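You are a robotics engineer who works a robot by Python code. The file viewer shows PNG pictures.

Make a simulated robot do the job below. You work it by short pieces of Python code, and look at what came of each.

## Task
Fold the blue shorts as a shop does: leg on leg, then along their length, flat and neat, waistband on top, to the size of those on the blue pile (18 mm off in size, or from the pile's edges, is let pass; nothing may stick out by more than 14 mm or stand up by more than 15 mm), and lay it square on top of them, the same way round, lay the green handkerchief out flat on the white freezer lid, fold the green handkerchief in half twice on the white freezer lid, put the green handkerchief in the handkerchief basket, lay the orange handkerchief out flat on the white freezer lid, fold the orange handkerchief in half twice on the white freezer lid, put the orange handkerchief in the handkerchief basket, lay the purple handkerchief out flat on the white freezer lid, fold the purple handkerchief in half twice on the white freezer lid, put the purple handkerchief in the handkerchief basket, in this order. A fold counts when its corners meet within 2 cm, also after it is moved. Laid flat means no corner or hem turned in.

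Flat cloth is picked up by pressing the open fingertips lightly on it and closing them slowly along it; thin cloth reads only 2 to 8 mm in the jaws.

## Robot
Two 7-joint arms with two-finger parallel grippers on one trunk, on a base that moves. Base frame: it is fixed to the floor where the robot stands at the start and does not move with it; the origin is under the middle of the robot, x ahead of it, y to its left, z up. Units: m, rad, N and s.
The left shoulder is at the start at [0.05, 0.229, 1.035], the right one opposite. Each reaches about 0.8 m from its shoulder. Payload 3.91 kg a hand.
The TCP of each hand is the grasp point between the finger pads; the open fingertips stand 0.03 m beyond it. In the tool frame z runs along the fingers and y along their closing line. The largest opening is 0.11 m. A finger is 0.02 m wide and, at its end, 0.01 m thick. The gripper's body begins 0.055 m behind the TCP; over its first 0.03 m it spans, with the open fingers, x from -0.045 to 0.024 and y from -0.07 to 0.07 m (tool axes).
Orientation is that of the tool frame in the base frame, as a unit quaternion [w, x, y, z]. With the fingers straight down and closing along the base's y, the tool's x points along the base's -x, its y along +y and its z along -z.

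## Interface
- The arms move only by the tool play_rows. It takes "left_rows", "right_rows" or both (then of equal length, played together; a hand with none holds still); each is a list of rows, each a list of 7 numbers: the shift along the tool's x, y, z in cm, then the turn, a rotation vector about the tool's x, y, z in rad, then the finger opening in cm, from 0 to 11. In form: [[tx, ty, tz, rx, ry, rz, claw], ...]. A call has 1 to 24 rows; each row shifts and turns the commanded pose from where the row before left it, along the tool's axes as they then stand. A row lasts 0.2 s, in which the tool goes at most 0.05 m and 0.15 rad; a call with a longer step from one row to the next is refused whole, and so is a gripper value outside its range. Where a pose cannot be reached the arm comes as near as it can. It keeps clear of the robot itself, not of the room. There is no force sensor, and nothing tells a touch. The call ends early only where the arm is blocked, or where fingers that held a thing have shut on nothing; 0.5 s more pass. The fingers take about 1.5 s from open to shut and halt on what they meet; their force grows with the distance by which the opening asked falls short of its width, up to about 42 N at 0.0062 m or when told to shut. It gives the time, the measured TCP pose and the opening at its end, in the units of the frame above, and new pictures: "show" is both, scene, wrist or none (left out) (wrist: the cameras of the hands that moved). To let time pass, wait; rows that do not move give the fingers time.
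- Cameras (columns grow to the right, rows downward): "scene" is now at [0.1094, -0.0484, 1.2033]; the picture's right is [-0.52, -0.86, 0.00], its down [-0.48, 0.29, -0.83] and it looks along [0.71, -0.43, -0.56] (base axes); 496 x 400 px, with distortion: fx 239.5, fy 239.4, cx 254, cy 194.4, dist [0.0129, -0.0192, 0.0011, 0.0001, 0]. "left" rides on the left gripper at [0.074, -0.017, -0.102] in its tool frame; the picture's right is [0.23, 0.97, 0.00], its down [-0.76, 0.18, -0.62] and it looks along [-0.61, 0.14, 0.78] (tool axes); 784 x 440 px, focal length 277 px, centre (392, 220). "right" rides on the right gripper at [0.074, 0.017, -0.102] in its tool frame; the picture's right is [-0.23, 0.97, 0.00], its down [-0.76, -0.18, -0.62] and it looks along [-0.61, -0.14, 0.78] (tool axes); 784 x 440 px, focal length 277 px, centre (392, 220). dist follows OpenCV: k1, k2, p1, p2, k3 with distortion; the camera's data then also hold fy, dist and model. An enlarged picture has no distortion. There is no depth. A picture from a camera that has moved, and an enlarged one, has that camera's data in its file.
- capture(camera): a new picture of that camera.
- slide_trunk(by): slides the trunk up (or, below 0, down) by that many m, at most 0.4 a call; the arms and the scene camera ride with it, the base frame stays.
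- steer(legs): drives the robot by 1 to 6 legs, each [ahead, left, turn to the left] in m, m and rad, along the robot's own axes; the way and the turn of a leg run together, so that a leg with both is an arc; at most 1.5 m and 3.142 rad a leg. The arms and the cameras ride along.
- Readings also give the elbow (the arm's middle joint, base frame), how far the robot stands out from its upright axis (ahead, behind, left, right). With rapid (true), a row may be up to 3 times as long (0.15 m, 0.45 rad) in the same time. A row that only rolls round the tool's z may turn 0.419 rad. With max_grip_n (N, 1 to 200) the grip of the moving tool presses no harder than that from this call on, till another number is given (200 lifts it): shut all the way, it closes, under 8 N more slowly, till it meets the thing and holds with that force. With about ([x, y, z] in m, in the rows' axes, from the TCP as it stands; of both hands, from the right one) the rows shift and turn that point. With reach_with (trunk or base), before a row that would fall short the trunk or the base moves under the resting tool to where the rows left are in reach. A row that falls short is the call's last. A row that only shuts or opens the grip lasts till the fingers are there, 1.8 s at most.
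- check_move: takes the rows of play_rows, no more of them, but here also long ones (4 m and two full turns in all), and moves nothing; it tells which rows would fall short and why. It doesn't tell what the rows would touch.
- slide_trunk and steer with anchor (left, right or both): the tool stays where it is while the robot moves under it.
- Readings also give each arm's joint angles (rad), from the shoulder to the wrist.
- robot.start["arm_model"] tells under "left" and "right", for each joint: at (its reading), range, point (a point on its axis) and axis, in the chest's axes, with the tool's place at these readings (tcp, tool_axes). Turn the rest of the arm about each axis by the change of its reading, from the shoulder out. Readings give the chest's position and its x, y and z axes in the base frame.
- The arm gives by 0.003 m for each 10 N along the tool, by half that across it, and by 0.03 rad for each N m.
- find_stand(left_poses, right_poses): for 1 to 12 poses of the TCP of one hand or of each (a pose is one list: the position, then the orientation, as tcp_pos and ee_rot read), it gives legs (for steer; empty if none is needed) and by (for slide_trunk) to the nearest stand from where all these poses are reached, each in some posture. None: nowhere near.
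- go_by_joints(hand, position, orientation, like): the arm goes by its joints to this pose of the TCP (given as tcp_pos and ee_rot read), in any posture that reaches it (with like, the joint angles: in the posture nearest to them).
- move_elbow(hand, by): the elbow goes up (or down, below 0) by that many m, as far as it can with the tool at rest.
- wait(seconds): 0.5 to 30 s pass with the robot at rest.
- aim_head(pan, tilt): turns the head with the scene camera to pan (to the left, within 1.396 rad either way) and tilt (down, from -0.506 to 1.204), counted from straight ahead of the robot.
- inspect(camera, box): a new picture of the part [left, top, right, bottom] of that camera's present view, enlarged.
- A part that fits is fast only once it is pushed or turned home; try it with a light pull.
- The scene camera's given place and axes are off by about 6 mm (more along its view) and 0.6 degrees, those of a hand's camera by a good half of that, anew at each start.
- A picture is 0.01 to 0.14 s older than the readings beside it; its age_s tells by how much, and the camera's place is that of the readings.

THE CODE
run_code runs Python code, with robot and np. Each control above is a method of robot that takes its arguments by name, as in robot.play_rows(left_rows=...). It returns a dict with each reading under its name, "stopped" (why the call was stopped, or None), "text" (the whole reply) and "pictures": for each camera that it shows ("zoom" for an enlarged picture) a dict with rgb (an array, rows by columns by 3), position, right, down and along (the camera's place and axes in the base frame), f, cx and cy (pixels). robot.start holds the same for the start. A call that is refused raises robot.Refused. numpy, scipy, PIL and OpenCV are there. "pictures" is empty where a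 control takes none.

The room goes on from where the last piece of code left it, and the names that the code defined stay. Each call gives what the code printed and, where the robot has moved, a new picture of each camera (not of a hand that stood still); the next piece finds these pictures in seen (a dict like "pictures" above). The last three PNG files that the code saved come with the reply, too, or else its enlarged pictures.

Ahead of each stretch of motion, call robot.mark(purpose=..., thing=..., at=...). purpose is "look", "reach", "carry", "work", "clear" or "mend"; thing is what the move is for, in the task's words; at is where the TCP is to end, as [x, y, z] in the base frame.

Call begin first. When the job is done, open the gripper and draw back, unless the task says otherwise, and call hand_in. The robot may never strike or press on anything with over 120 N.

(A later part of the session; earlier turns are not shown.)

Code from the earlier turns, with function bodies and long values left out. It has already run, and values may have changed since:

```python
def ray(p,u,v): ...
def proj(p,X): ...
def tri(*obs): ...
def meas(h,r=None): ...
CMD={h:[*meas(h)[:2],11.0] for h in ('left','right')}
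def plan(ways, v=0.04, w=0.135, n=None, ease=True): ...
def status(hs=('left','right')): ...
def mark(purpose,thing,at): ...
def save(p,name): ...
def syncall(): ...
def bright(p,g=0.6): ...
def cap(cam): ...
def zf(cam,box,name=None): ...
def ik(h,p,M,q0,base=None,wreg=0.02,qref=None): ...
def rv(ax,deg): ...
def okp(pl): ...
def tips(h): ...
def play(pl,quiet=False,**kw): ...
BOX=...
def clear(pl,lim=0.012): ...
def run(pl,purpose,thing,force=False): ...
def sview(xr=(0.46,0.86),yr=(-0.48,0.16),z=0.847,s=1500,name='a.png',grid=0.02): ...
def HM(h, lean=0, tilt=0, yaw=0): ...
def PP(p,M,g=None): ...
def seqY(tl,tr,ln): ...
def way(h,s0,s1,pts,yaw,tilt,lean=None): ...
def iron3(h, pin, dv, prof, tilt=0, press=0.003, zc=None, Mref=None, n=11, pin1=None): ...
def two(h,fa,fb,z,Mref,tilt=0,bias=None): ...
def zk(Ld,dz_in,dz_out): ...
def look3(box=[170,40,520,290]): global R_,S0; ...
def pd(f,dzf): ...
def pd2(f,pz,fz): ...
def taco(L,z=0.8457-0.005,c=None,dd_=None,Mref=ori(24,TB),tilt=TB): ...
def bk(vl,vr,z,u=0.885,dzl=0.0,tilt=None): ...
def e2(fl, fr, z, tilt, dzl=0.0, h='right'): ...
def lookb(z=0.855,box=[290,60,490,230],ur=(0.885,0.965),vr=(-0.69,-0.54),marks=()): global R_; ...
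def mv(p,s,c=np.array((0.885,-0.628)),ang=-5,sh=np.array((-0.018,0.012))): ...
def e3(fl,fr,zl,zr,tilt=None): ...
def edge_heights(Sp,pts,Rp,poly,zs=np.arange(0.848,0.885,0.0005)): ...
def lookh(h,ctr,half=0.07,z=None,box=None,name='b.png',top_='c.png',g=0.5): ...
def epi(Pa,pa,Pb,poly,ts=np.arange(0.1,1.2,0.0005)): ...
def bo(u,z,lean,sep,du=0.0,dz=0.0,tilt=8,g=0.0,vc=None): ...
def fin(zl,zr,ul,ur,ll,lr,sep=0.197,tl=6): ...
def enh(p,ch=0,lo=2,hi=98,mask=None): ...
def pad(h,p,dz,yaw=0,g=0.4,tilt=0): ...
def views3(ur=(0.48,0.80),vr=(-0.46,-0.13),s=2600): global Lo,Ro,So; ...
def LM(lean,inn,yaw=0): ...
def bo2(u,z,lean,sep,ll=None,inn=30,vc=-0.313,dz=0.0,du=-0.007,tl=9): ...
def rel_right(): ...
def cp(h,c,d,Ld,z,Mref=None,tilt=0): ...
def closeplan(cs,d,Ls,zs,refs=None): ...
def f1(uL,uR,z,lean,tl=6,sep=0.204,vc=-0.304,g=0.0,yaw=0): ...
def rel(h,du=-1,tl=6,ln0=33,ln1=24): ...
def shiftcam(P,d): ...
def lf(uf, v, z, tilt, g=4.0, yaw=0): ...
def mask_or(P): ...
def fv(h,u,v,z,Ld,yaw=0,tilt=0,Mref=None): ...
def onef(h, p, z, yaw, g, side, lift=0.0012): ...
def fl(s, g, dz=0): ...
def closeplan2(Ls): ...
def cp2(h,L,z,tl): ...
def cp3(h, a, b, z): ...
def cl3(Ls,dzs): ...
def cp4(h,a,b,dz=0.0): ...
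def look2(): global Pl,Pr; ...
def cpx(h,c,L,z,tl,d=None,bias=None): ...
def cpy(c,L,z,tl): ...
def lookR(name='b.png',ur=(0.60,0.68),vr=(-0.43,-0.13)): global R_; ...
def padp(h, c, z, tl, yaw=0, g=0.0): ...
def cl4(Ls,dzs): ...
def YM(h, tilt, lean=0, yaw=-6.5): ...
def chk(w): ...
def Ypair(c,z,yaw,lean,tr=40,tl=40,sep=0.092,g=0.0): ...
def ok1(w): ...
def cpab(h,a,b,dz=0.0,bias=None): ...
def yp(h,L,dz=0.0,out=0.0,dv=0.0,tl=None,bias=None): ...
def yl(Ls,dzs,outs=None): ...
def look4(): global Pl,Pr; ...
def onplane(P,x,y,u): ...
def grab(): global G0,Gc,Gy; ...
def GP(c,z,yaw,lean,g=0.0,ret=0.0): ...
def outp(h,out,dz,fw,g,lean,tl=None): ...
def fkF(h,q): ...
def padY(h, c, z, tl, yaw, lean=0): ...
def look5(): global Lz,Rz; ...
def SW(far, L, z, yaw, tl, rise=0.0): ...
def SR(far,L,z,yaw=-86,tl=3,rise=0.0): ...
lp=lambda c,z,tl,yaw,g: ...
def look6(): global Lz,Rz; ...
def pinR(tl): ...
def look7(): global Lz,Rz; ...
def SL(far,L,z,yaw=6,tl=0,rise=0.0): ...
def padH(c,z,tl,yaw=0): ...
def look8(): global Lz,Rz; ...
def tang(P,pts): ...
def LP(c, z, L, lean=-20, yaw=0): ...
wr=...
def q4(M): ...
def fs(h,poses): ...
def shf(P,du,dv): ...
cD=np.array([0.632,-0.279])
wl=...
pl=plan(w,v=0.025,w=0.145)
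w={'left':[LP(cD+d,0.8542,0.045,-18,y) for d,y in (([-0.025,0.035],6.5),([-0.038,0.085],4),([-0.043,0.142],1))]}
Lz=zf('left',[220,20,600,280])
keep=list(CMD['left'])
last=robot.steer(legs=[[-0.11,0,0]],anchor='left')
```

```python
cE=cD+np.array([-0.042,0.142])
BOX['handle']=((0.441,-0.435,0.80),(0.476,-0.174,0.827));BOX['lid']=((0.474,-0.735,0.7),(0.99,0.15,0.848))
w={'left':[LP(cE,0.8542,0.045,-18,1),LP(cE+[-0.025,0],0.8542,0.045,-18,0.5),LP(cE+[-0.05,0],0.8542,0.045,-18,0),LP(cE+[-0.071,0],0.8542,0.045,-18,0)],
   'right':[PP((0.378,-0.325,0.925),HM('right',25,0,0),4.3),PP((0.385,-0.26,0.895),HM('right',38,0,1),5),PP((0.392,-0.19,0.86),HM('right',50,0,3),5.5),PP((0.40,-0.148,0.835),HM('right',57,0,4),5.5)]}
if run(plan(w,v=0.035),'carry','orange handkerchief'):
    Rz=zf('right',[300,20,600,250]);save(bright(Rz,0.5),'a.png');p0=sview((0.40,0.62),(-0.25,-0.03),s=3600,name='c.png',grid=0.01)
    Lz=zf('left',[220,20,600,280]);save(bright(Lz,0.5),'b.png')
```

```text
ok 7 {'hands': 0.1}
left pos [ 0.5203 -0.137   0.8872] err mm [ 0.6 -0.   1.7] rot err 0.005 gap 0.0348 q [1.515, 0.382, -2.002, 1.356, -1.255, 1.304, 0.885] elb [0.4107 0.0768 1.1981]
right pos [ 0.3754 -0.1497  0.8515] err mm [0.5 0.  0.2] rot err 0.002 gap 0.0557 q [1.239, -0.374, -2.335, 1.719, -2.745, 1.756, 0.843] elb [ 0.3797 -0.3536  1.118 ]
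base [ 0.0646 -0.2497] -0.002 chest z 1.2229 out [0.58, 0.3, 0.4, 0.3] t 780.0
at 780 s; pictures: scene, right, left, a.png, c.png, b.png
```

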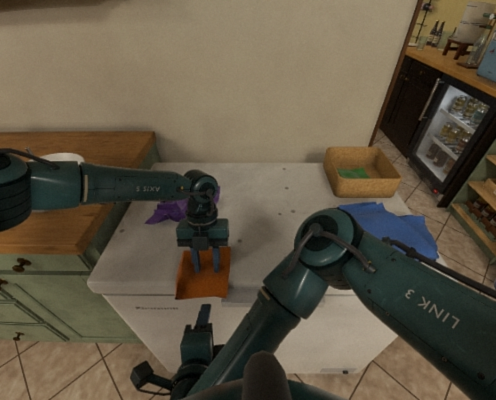

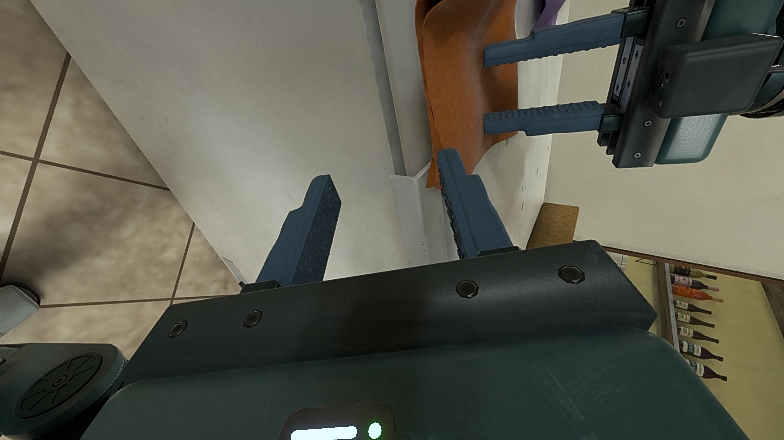

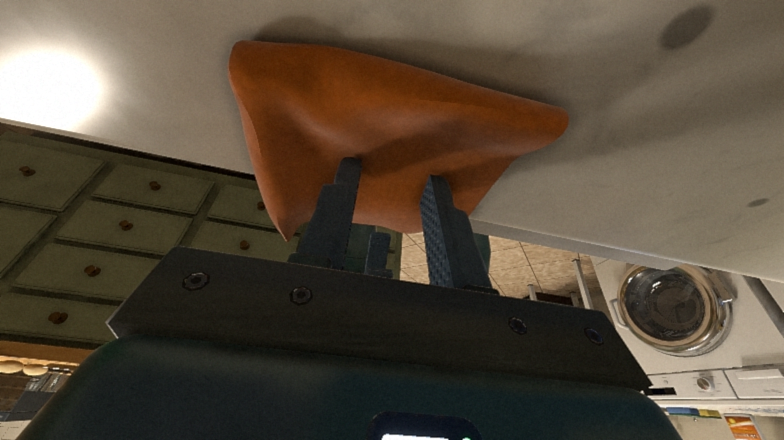

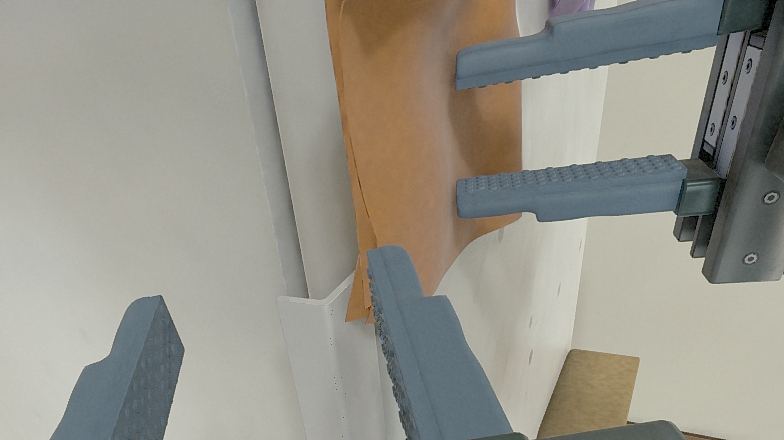

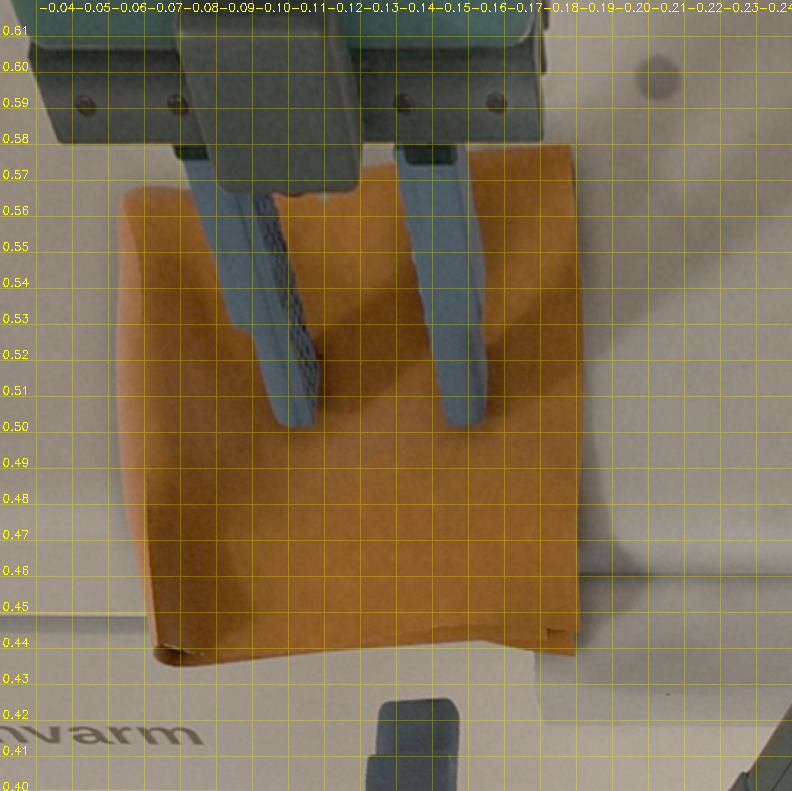

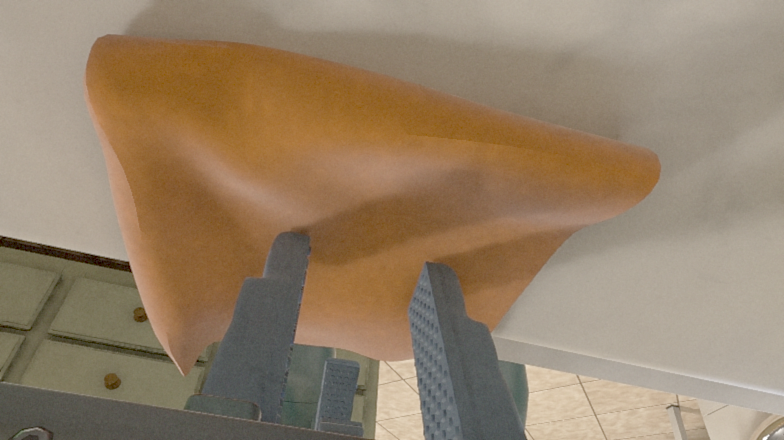

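```python
w={'right':[PP((0.41,-0.15,0.79),HM('right',62,0,4),5.5),PP((0.42,-0.155,0.745),HM('right',66,0,4),5.5)]}
if run(plan(w,v=0.035),'look','orange handkerchief (underside)'):
    Pr=cap('right');print(Pr['position']);uv=proj(Pr,[[0.45,-0.19,0.845],[0.44,-0.08,0.845]]);print(uv)
    Rz=zf('right',[470,0,700,230]);save(bright(Rz,0.5),'a.png')
```

```text
right hand would fall short: row 2, 3 (row 2: the arm would meet the robot's body; short by 0.014 m and 0.017 rad; the last pose is in reach with the  3 {'hands': 0.1}
NOT RUN
at 780 s; pictures: scene
```

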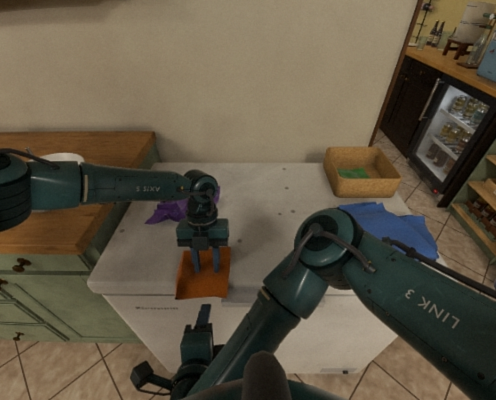

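```python
def camof(h,p,M):
    s=1 if h=='right' else -1
    return dict(position=p+M@np.array([0.074,0.017*s,-0.102]),right=M@np.array([-0.23*s,0.97,0]),down=M@np.array([-0.76,-0.18*s,-0.62]),along=M@np.array([-0.61,-0.14*s,0.78]),f=277,cx=392,cy=220)
FLg=np.array([0.458,-0.18,0.845])
for tl in (50,57):
  for roll in (0,-30,-55,30,55):
    for z in (0.80,0.77):
        M=HM('right',tl,0,4)@rv([0,0,1],roll);P=PP((0.425,-0.148,z),M,5.5);C=camof('right',*P[:2])
        d=FLg-C['position'];ang=np.degrees(np.arcsin(d[2]/np.linalg.norm(d)))
        if ang>6: print(tl,roll,z,np.round(C['position'],3),round(ang,1),np.round(proj(C,[FLg])[0]),ok1({'right':[P]})[0][:60])
```

```text
50 -55 0.77 [ 0.288 -0.101  0.816] 8.8 [447. 302.] r:ok
57 -30 0.77 [ 0.297 -0.084  0.823] 6.6 [498. 268.] r:ok
57 -55 0.77 [ 0.283 -0.101  0.799] 13.4 [447. 291.] r:ok
at 780 s; pictures: scene
```

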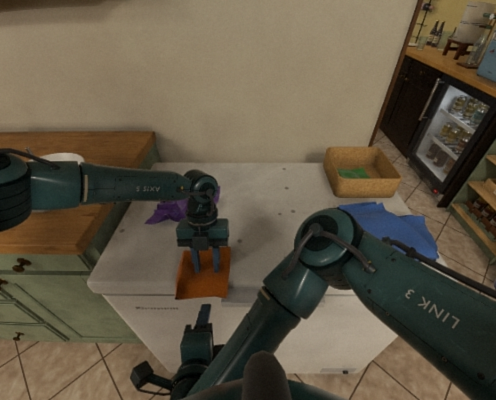

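```python
res=[]
for tl in (60,70,80,90):
  for roll in (0,-15):
   for yaw in (4,20,-12):
    for z in (0.81,0.78,0.75):
      for v in (-0.148,-0.11):
        M=HM('right',tl,0,yaw)@rv([0,0,1],roll);P=PP((0.432,v,z),M,5.5);C=camof('right',*P[:2])
        d=FLg-C['position'];ang=np.degrees(np.arcsin(d[2]/np.linalg.norm(d)));uv=proj(C,[FLg])[0]
        if ang>9 and uv[1]<225 and uv[0]>490 and uv[0]<760:
            q,e1,e2_,el=ik('right',P[0],P[1],np.array(last['right_joint angles']))
            if e1<0.002 and e2_<0.02: res.append((round(ang,1),tl,roll,yaw,z,v,uv,P))
print(len(res));n=0
for r in sorted(res,key=lambda r:(abs(r[1]-57)/10+abs(r[2])/10+abs(r[3]-4)/10+(0.835-r[4])/0.02+abs(r[5]+0.148)/0.02))[:40]:
    o=ok1({'right':[r[7]]})[0]
    if 'ok' in o[:5]: print(r[:6],np.round(r[6]));n+=1
    if n>8: break
```

```text
0
at 780 s; pictures: none, as the robot has not moved
```

```python
for tl in (60,70,80):
  for yaw in (4,25):
    for z in (0.79,0.76):
        M=HM('right',tl,0,yaw);P=PP((0.432,-0.148,z),M,5.5);C=camof('right',*P[:2])
        d=FLg-C['position'];ang=np.degrees(np.arcsin(d[2]/np.linalg.norm(d)));uv=proj(C,[FLg])[0]
        print(tl,yaw,z,round(ang,1),np.round(uv),ok1({'right':[P]})[0][:70])
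```

```text
60 4 0.79 -8.7 [508. 214.] r:ok
60 4 0.76 1.5 [570. 223.] r:ok
60 25 0.79 -9.0 [502. 238.] r:row 1 (row 1: joint 2, 3, 5 at its end (1 is at the shoulder); short
60 25 0.76 1.5 [565. 250.] r:row 1 (row 1: joint 2, 3, 5 at its end (1 is at the shoulder); short
70 4 0.79 -2.0 [503. 204.] r:row 1 (row 1: joint 2, 5 at its end (1 is at the shoulder); short by
70 4 0.76 7.6 [561. 205.] r:row 1 (row 1: joint 2, 5 at its end (1 is at the shoulder); short by
70 25 0.79 -2.0 [502. 226.] r:row 1 (row 1: joint 2, 5 at its end (1 is at the shoulder); short by
70 25 0.76 7.9 [562. 229.] r:row 1 (row 1: joint 2, 5 at its end (1 is at the shoulder); short by
80 4 0.79 4.7 [495. 195.] r:row 1 (row 1: joint 2, 5 at its end (1 is at the shoulder); short by
80 4 0.76 13.7 [548. 190.] r:row 1 (row 1: joint 2, 5 at its end (1 is at the shoulder); short by
80 25 0.79 4.9 [498. 216.] r:row 1 (row 1: joint 2, 5 at its end (1 is at the shoulder); short by
80 25 0.76 14.3 [553. 212.] r:row 1 (row 1: joint 2, 5 at its end (1 is at the shoulder); short by
at 780 s; pictures: scene
```

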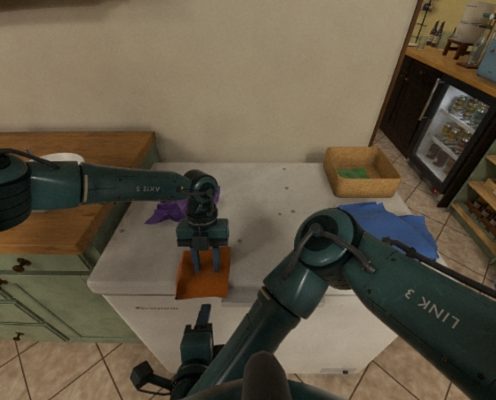

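```python
Rz=zf('right',[300,20,600,250]);print('handle corner px',proj(Rz,[[0.4417,-0.1764,0.8257],[0.4755,-0.175,0.8257]]))
Sz=zf('scene',[165,280,240,330]);Ss=shiftcam(Sz,[0.004,0.003,0])
print('NL',epi(Rz,(346,320),Ss,proj(Ss,[[0.4415,-0.1865,0.847],[0.4416,-0.1866,0.847]])))
TLp=58;Mp=HM('right',TLp,0,3);yu=np.array([np.cos(np.radians(TLp)),0,np.sin(np.radians(TLp))])
def low(u,z,g,v=-0.147): return PP(np.array([u,v,z])+yu*g/200,Mp,g)
w={'right':[low(0.42,0.823,5.0),low(0.45,0.826,4.6),low(0.467,0.828,4.4)]}
pl=plan(w,v=0.02);print(okp(pl),clear(pl,0.03))
```

```text
handle corner px [[324.2171 317.3201]
 [364.4552 273.9652]]
NL (array([ 0.452 , -0.1829,  0.8285]), np.float64(6.0))
ok {'hands': 0.027, 'right-handle': 0.017}
at 780 s; pictures: scene, 2440_zoom.png, 2441_zoom.png
```

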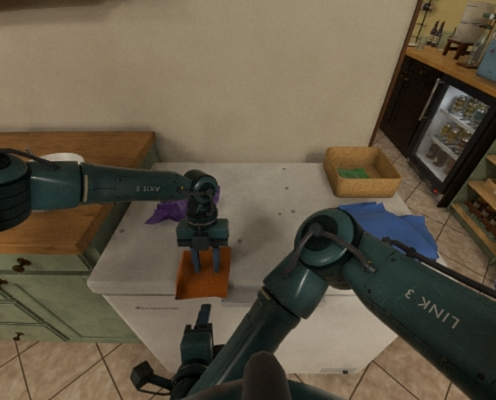

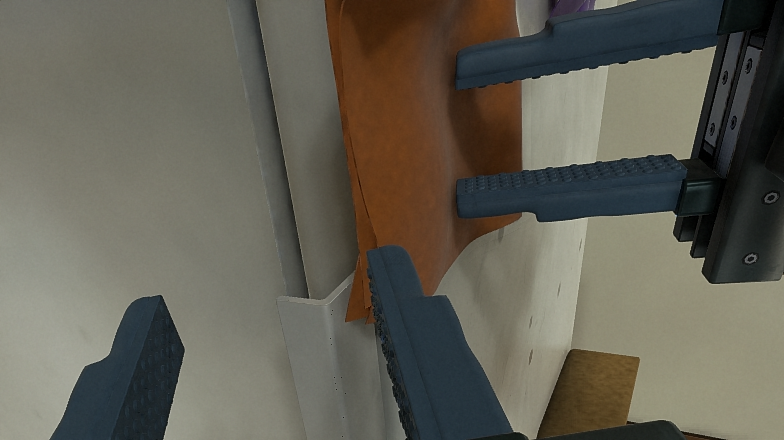

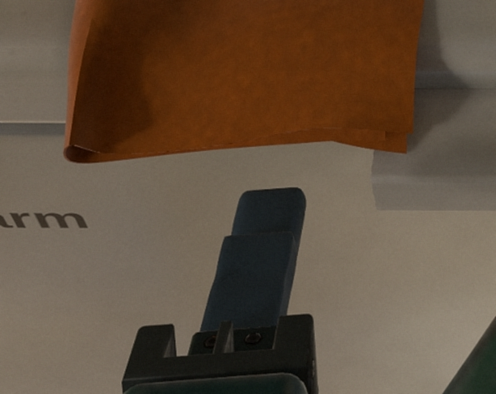

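```python
print('handle',tri((Rz,322,302),(Ss,373,194)),'NL',tri((Rz,346,320),(Ss,405,153)),'edge crossing',tri((Rz,358,255),(Ss,335,141)))
print('edge mid',epi(Ss,(280,146),Rz,[(333,60),(343,125),(352,200),(358,255)]))
print('finger tip top',tri((Rz,400,247),(Ss,247,191)),tips('right'))
print('left fingers',[epi(Rz,p,shiftcam(Ss,[0,0,0]),proj(Ss,[[0.50,-0.157,0.852],[0.53,-0.157,0.848]])) for p in ((458,198),)])
```

```text
handle (array([ 0.4399, -0.1718,  0.8248]), [0.0028, 0.0028]) NL (array([ 0.4512, -0.1834,  0.8283]), [0.001, 0.001]) edge crossing (array([ 0.4533, -0.1583,  0.8348]), [0.0021, 0.0021])
edge mid (array([ 0.4478, -0.1417,  0.8393]), np.float64(0.1))
finger tip top (array([ 0.4202, -0.138 ,  0.867 ]), [0.0007, 0.0007]) (array([ 0.3827, -0.1492,  0.8076]), array([ 0.4183, -0.1467,  0.8628]))
left fingers [(array([ 0.5138, -0.1572,  0.8511]), np.float64(0.1))]
at 780 s; pictures: none, as the robot has not moved
```

```python
vp=-0.143
w={'right':[low(0.42,0.813,5.6,vp),low(0.445,0.814,5.6,vp),low(0.457,0.816,5.3,vp),low(0.467,0.824,4.2,vp),low(0.471,0.834,2.6,vp)]}
pl=plan(w,v=0.011)
if run(pl,'reach','orange handkerchief'):
    Rz=zf('right',[320,60,500,230]);save(bright(Rz,0.5),'a.png');Lz=zf('left',[300,130,480,270]);save(bright(Lz,0.5),'b.png')
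```

```text
ok 8 {'hands': 0.031}
right pos [ 0.4523 -0.1447  0.8612] err mm [-0.2 -0.3  0.3] rot err 0.003 gap 0.0258 q [1.33, -0.312, -2.293, 1.599, -2.733, 1.578, 0.754] elb [ 0.3952 -0.3703  1.1409]
base [ 0.0646 -0.2497] -0.002 chest z 1.2229 out [0.58, 0.3, 0.4, 0.3] t 782.2
at 782 s; pictures: scene, right, a.png, b.png
```

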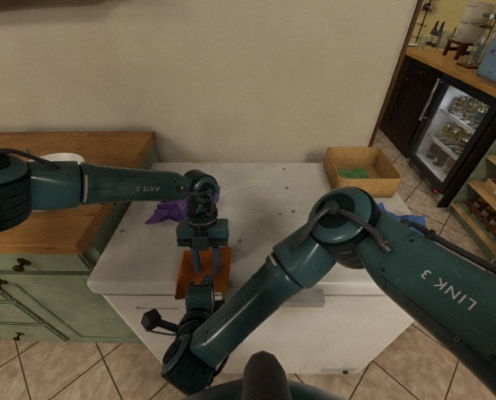

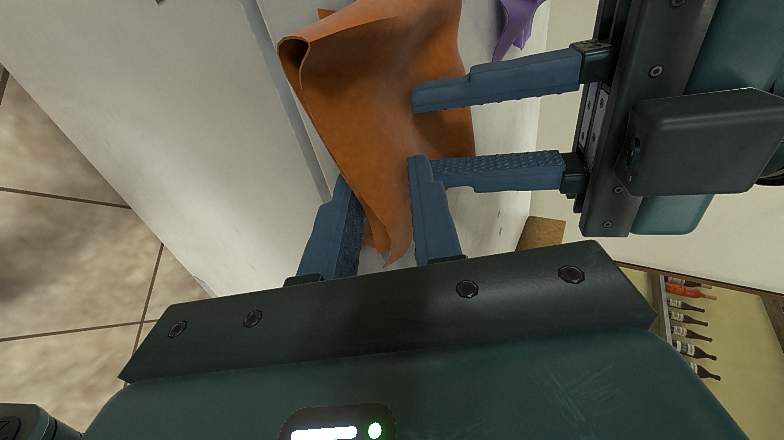

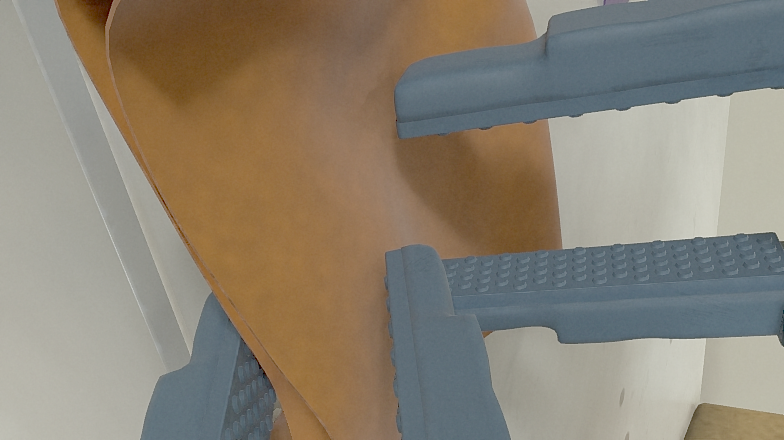

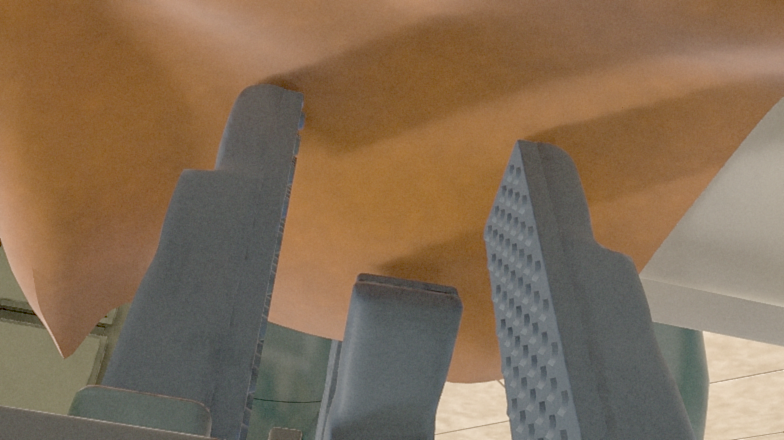

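```python
Rz=zf('right',[335,180,425,280]);save(bright(Rz,0.45),'a.png');Rz2=zf('right',[260,0,380,110]);save(bright(Rz2,0.5),'b.png')
```

```text
at 782 s; pictures: a.png, b.png
```

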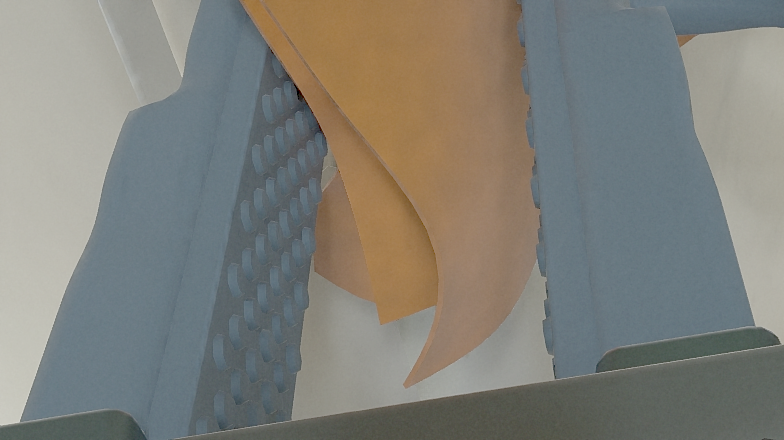

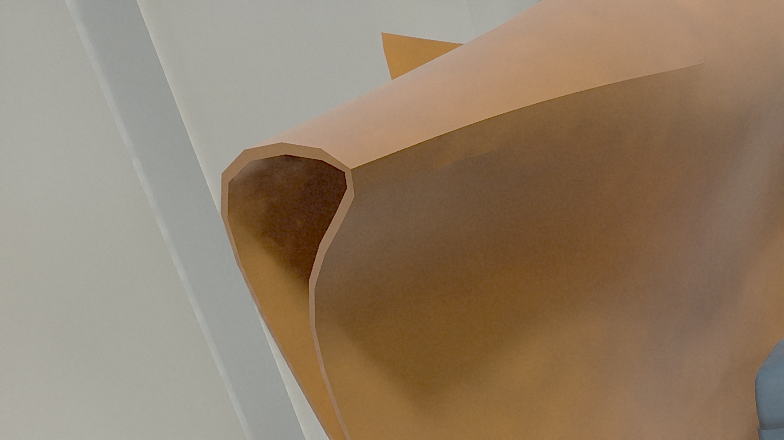

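```python
Sz=zf('scene',[200,275,236,305]);save(bright(Sz,0.5),'a.png');Ss=shiftcam(Sz,[0.004,0.003,0])
Rz3=zf('right',[335,175,385,235]);save(bright(Rz3,0.35),'b.png')
for nm,p in dict(FR=(405,385),NR=(380,322),NL=(315,272)).items():
    o,d=ray(Rz,*p);print(nm,[np.round(o+d*(v-o[1])/d[1],4) for v in (-0.175,-0.183)])
```

```text
FR [array([ 0.4457, -0.175 ,  0.8577]), array([ 0.4513, -0.183 ,  0.8517])]
NR [array([ 0.4534, -0.175 ,  0.8486]), array([ 0.4597, -0.183 ,  0.8419])]
NL [array([ 0.4582, -0.175 ,  0.8345]), array([ 0.4649, -0.183 ,  0.8266])]
at 782 s; pictures: a.png, b.png
```

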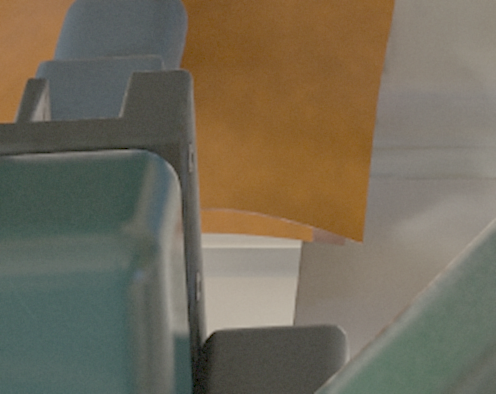

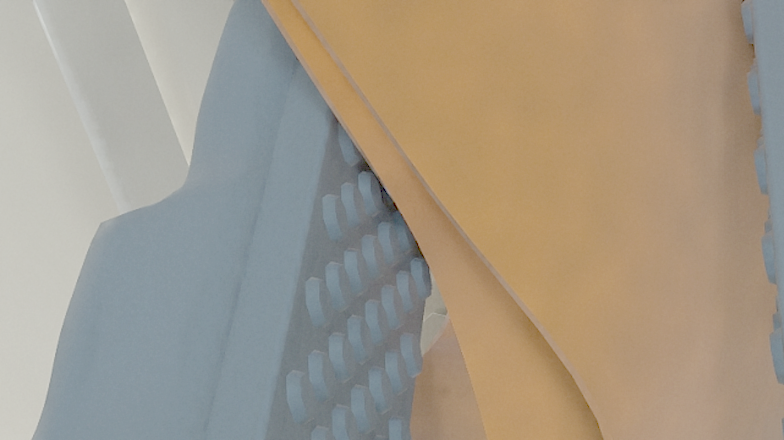

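```python
play({'right':[low(0.4665,0.8355,2.6,vp),low(0.462,0.838,2.6,vp),low(0.459,0.842,2.6,vp)]})
def look9():
    global Rz,Sz,Ss
    Rz=zf('right',[325,150,435,280]);save(bright(Rz,0.45),'a.png');Sz=zf('scene',[200,275,236,305]);save(bright(Sz,0.5),'b.png');Ss=shiftcam(Sz,[0.004,0.003,0])
look9()
```

```text
right pos [ 0.4402 -0.145   0.8686] err mm [-0.3 -0.6 -0.3] rot err 0.003 gap 0.0258 q [1.337, -0.316, -2.283, 1.644, -2.724, 1.62, 0.763] elb [ 0.3948 -0.3696  1.1428]
base [ 0.0646 -0.2497] -0.002 chest z 1.2229 out [0.58, 0.3, 0.4, 0.3] t 783.1
at 783 s; pictures: scene, right, a.png, b.png
```

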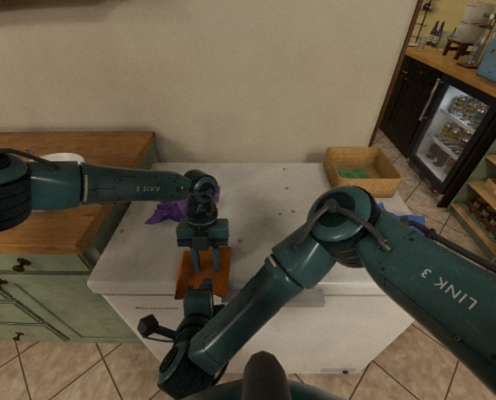

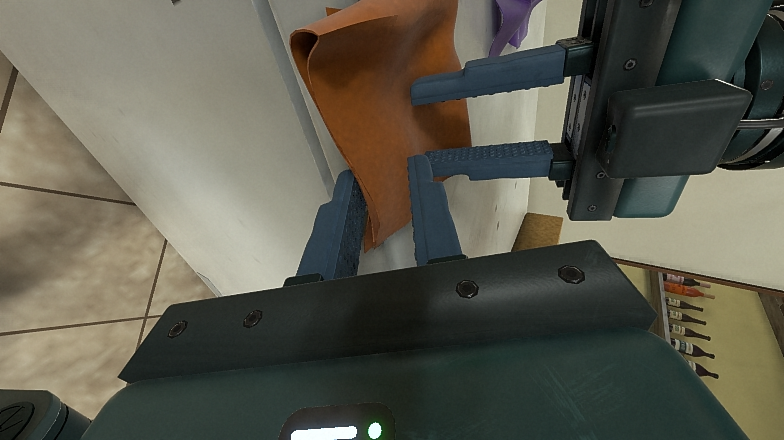

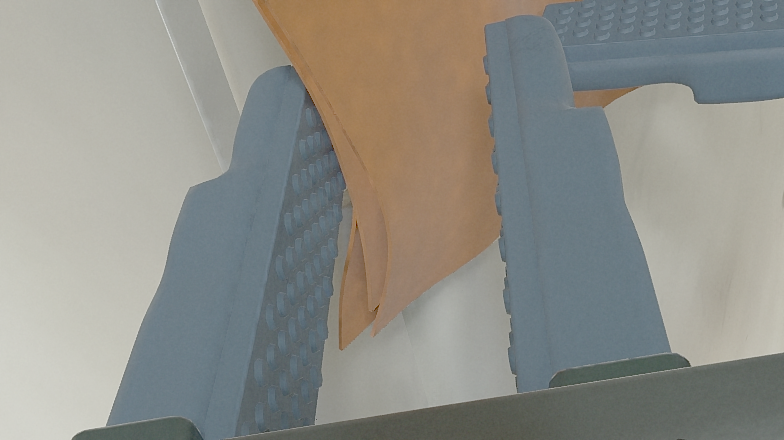

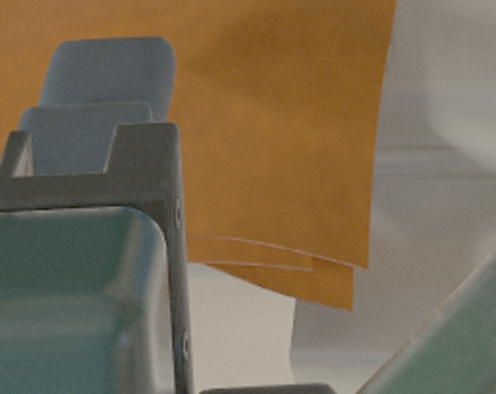

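```python
def low2(u,z,g,tl,v=-0.143,yaw=3):
    y=np.array([np.cos(np.radians(tl)),0,np.sin(np.radians(tl))]);return PP(np.array([u,v,z])+y*g/200,HM('right',tl,0,yaw),g)
for tl in (64,68,72):
    w={'right':[low2(0.458,0.842,2.6,tl),low2(0.471,0.8365,2.6,tl),low2(0.478,0.850,0,tl)]};print(tl,ok1(w))
```

```text
64 ['r:ok']
68 ['r:ok']
72 ['r:ok']
at 783 s; pictures: scene
```

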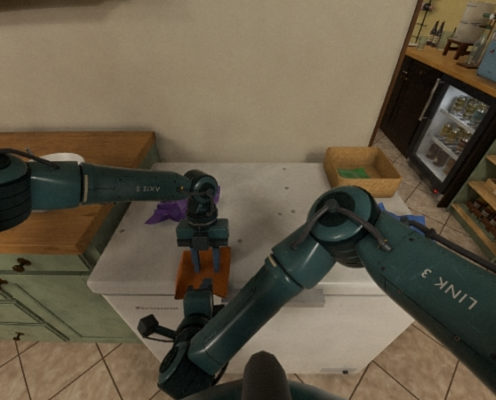

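```python
w={'right':[low2(0.458,0.841,2.6,66),low2(0.458,0.8365,2.6,74),low2(0.464,0.8345,2.6,75),low2(0.4705,0.835,2.6,75)]}
pl=plan(w,v=0.005)
if run(pl,'reach','orange handkerchief'): look9()
```

```text
right hand would fall short: row 3, 4 (row 3: joint 2, 5 at its end (1 is at the shoulder); short by 0.003 m and 0.035 rad; the last pose is in reach  6 {'hands': 0.048}
NOT RUN
at 783 s; pictures: scene
```

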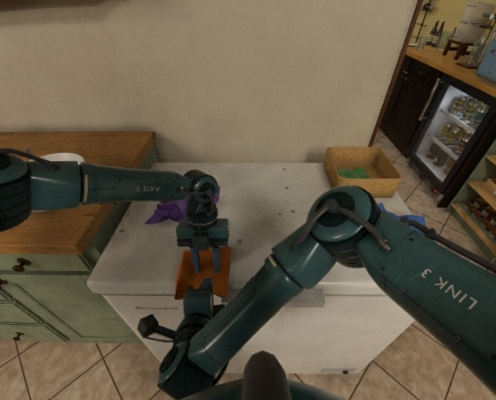

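```python
w={'right':[low2(0.458,0.841,2.6,64),low2(0.4585,0.837,2.6,69),low2(0.464,0.835,2.6,70),low2(0.4705,0.835,2.6,70)]}
pl=plan(w,v=0.005)
if run(pl,'reach','orange handkerchief'): look9()
```

```text
ok 5 {'hands': 0.044}
right pos [ 0.4472 -0.1445  0.8574] err mm [ 0.4 -0.1 -0.1] rot err 0.006 gap 0.0258 q [1.26, -0.393, -2.421, 1.525, -2.857, 1.717, 0.85] elb [ 0.3793 -0.3494  1.1233]
base [ 0.0646 -0.2497] -0.002 chest z 1.2229 out [0.58, 0.3, 0.4, 0.3] t 784.6
at 785 s; pictures: scene, right, a.png, b.png
```

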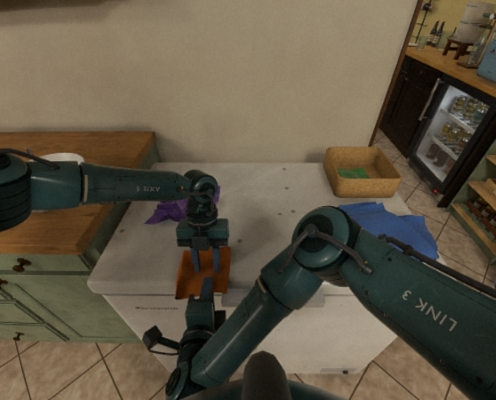

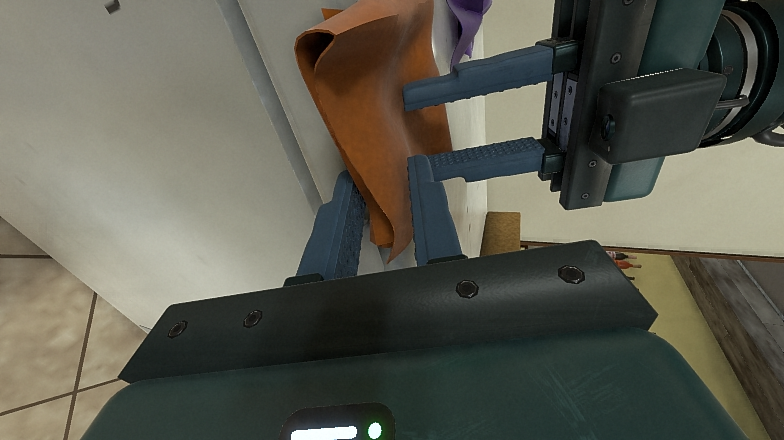

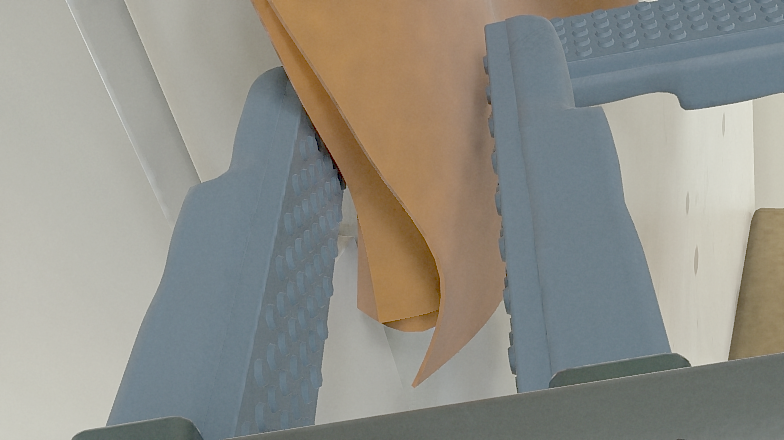

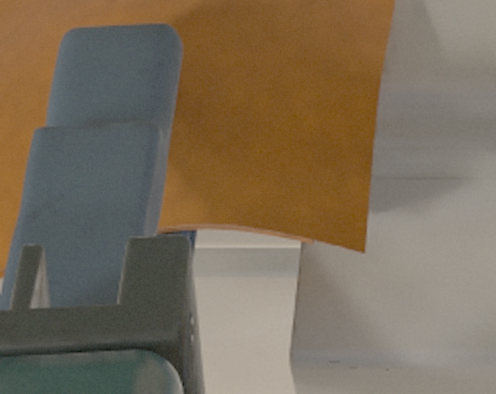

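```python
w={'right':[low2(0.4705,0.837,2.6,66,-0.135),low2(0.4705,0.839,2.6,64,-0.127),low2(0.471,0.841,2.4,65,-0.137),low2(0.472,0.843,2.2,67,-0.150)]}
pl={'right':w['right']}
print(okp(pl),clear(pl))
if okp(pl)=='ok': play(pl);look9()
```

```text
ok {'hands': 0.039}
right pos [ 0.4483 -0.152   0.8647] err mm [-0.4 -0.5 -0.1] rot err 0.002 gap 0.0217 q [1.29, -0.337, -2.365, 1.597, -2.852, 1.703, 0.819] elb [ 0.3888 -0.3641  1.129 ]
base [ 0.0646 -0.2497] -0.002 chest z 1.2223 out [0.58, 0.3, 0.4, 0.3] t 785.8
at 786 s; pictures: scene, right, a.png, b.png
```

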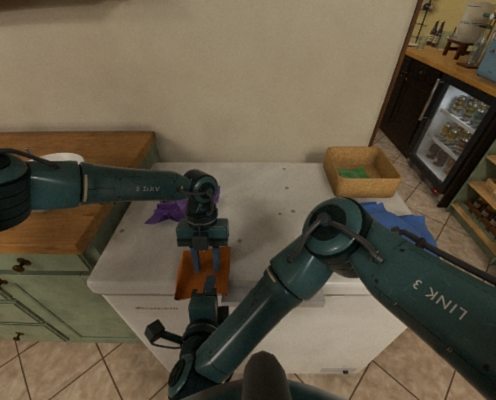

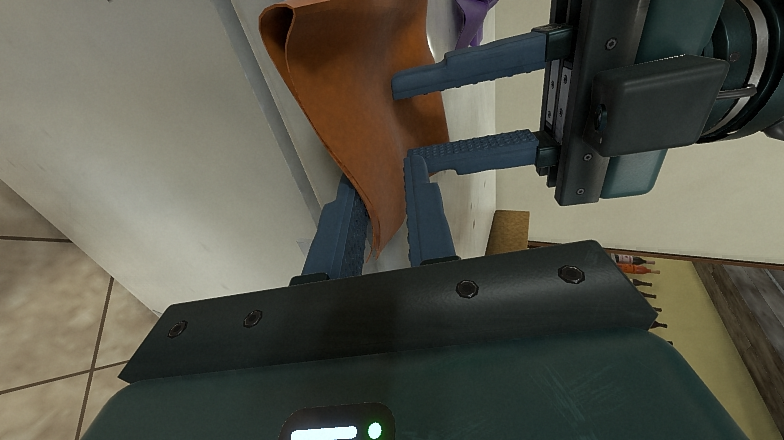

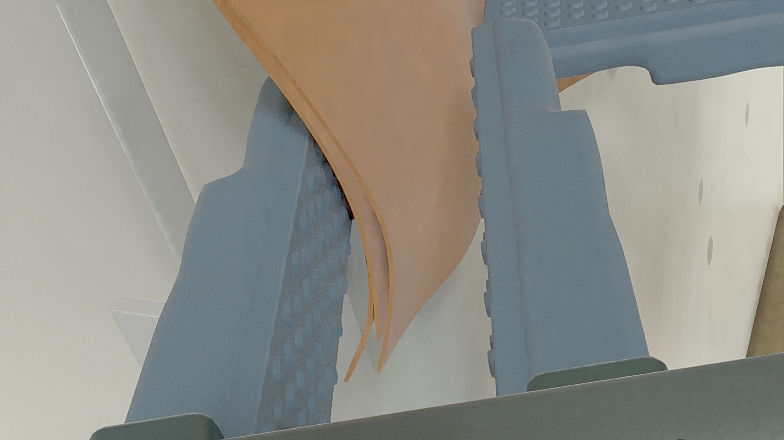

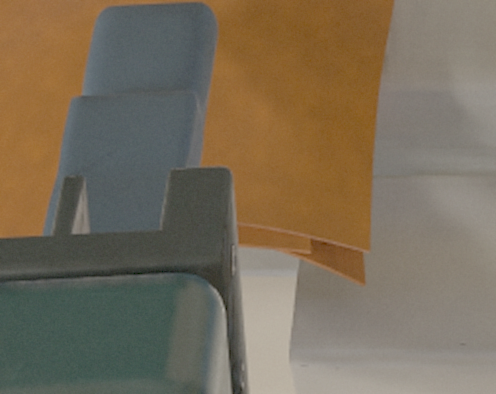

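```python
cE2=cE+[-0.071,0]
pl={'right':[low2(0.473,0.845,2.0,67,-0.141),low2(0.4745,0.847,1.7,66,-0.131),low2(0.476,0.849,1.4,66,-0.137),low2(0.477,0.850,1.2,66,-0.145),low2(0.477,0.8503,0.8,66,-0.145),low2(0.477,0.8506,0.4,66,-0.145),low2(0.477,0.851,0.0,66,-0.145),low2(0.477,0.851,0.0,66,-0.145)],
    'left':[LP(cE2+[-d,0],0.8542,0.045,-18,0) for d in (0.002,0.004,0.0055,0.006,0.006,0.006,0.006,0.006)]}
print(okp(pl),clear(pl))
if okp(pl)=='ok':
    r=play(pl)
    if not r: play({'right':[pl['right'][-1]]*2})
    look9()
```

```text
ok {'hands': 0.033}
right pos [ 0.45   -0.1467  0.8639] err mm [ 0.4 -0.3  0.7] rot err 0.001 gap 0.0032 q [1.288, -0.342, -2.353, 1.58, -2.84, 1.684, 0.805] elb [ 0.3882 -0.3622  1.129 ]
left pos [ 0.5149 -0.1373  0.8871] err mm [ 1.2 -0.3  1.6] rot err 0.005 gap 0.0348 q [1.518, 0.391, -2.004, 1.382, -1.258, 1.297, 0.901] elb [0.4097 0.0797 1.1991]
base [ 0.0646 -0.2497] -0.002 chest z 1.2224 out [0.58, 0.3, 0.4, 0.3] t 787.6
at 788 s; pictures: scene, right, left, a.png, b.png
```

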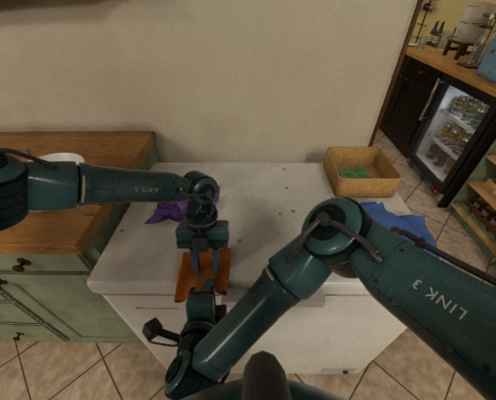

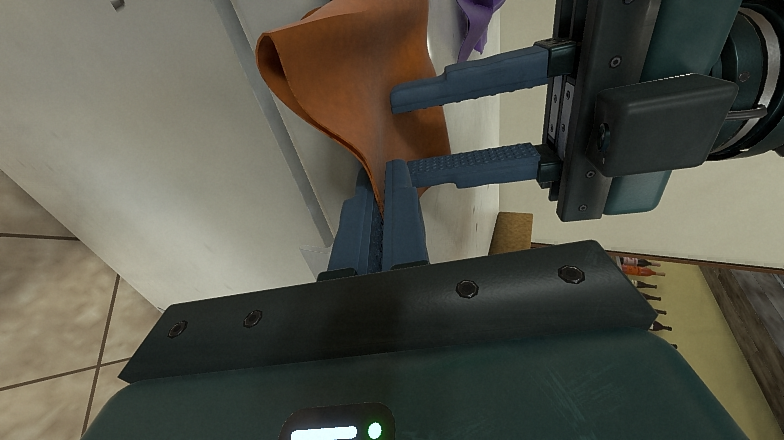

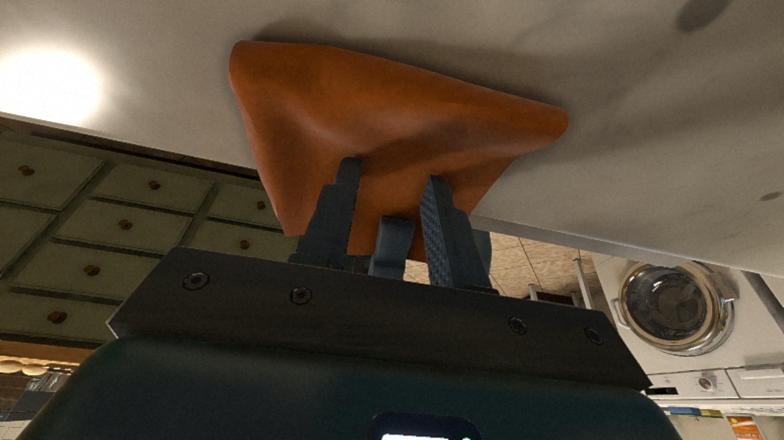

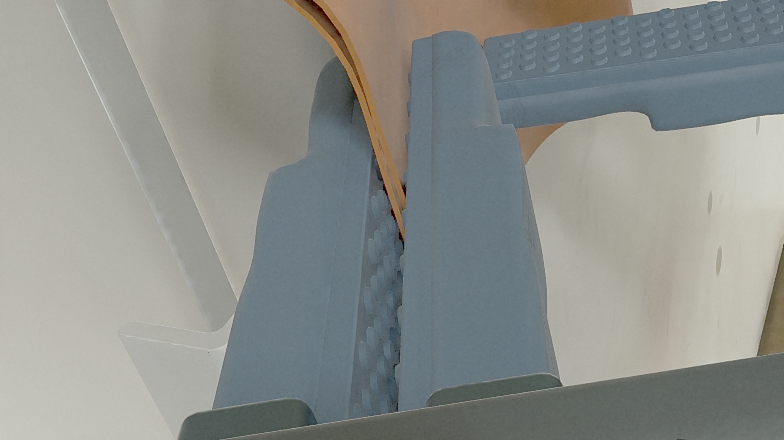

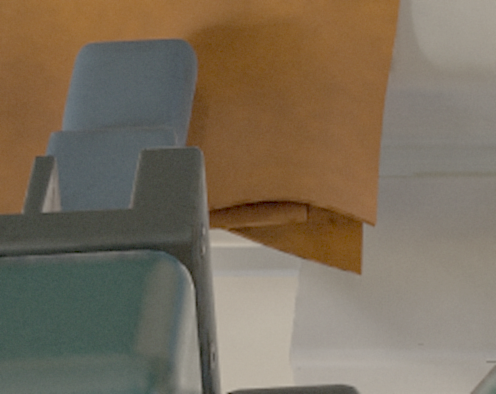

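```python
cP=cE2+[-0.006,0]
RP=lambda u,v,z,tl,yaw=0,g=0.0:PP((u,v,z),HM('right',tl,0,yaw),g)
r0=tuple(CMD['right'])
w={'left':[LP(cP+[0.004,0],0.875,0.045,-18,0),LP((0.54,-0.11),0.925,0.045,-10,0),LP((0.575,-0.04),0.98,0.045,0,0),LP((0.585,0.02),1.01,0.045,5,0),LP((0.59,0.05),1.02,0.045,8,0)],
   'right':[r0,RP(0.478,-0.145,0.858,65,3),RP(0.492,-0.15,0.895,59,3),RP(0.52,-0.17,0.945,48,2),RP(0.545,-0.215,0.99,36,0)]}
if run(plan(w,v=0.022),'carry','orange handkerchief'):
    Rz=zf('right',[250,0,540,260]);save(bright(Rz,0.5),'a.png')
```

```text
ok 15 {'hands': 0.047}
left pos [0.5945 0.0503 1.0511] err mm [-0.3  0.3  0.1] rot err 0.003 gap 0.0345 q [1.885, 0.906, -1.967, 1.587, -1.464, 1.309, 0.651] elb [0.3161 0.2109 1.279 ]
right pos [ 0.5276 -0.2147  1.0149] err mm [0.2 0.3 0.6] rot err 0.004 gap 0.0032 q [1.686, 0.138, -1.854, 1.831, -2.161, 1.393, 0.246] elb [ 0.424  -0.5044  1.2529]
base [ 0.0646 -0.2497] -0.002 chest z 1.2228 out [0.61, 0.3, 0.53, 0.31] t 791.0
at 791 s; pictures: scene, right, left, a.png
```

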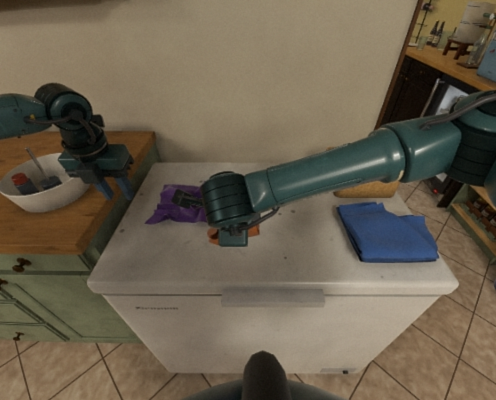

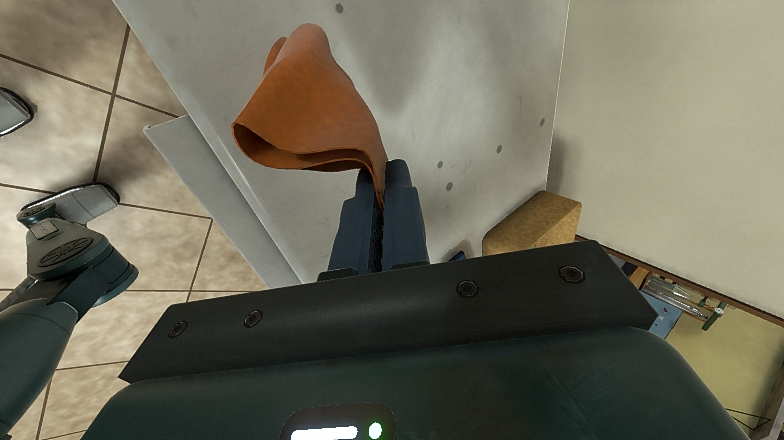

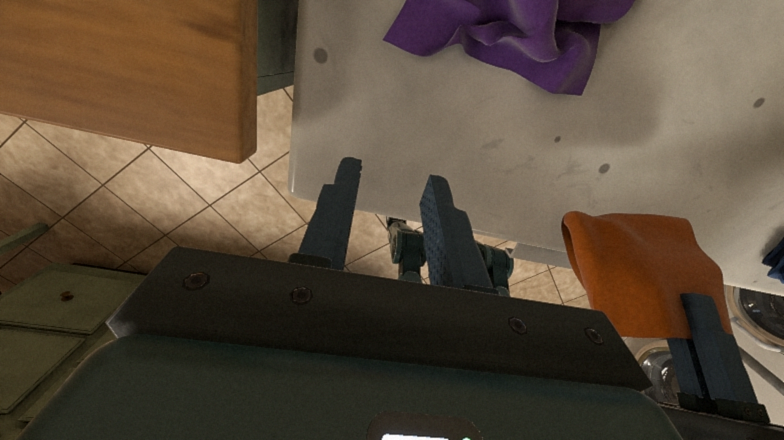

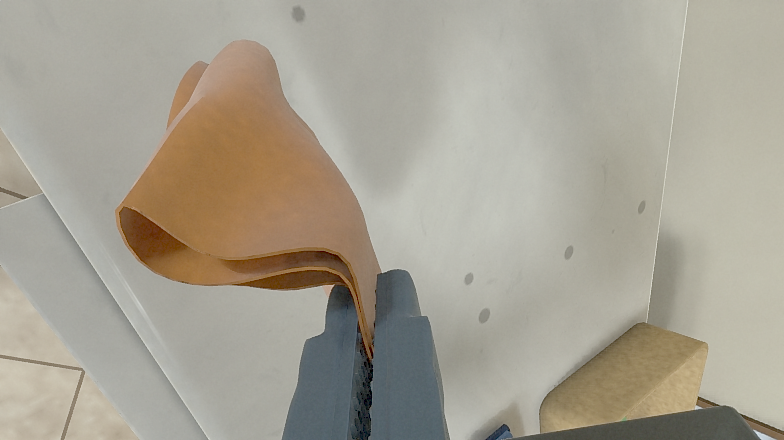

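```python
status()
```

```text
left pos [0.5945 0.0503 1.0511] err mm [-0.3  0.3  0.1] rot err 0.003 gap 0.0345 q [1.885, 0.906, -1.967, 1.587, -1.464, 1.309, 0.651] elb [0.3161 0.2109 1.279 ]
right pos [ 0.5276 -0.2147  1.0149] err mm [0.2 0.3 0.6] rot err 0.004 gap 0.0032 q [1.686, 0.138, -1.854, 1.831, -2.161, 1.393, 0.246] elb [ 0.424  -0.5044  1.2529]
base [ 0.0646 -0.2497] -0.002 chest z 1.2228 out [0.61, 0.3, 0.53, 0.31] t 791.0
at 791 s; pictures: none, as the robot has not moved
```

```python
S=cap('scene');save(S,'s.png')
uv=proj(S,[[0.545,-0.215,0.99],[0.55,-0.215,0.88]]);print(uv)
c=uv.mean(0)
p=zf('scene',[c[0]-60,c[1]-55,c[0]+60,c[1]+55]);save(bright(p,0.7),'a.png')
R_=cap('right');save(R_,'b.png')
print(S['position'],S['along'])
```

```text
[[237.0637 219.7126]
 [239.1865 248.0555]]
[ 0.1844 -0.2507  1.3799] [ 0.7522 -0.0034 -0.6589]
at 791 s; pictures: s.png, a.png, b.png
```

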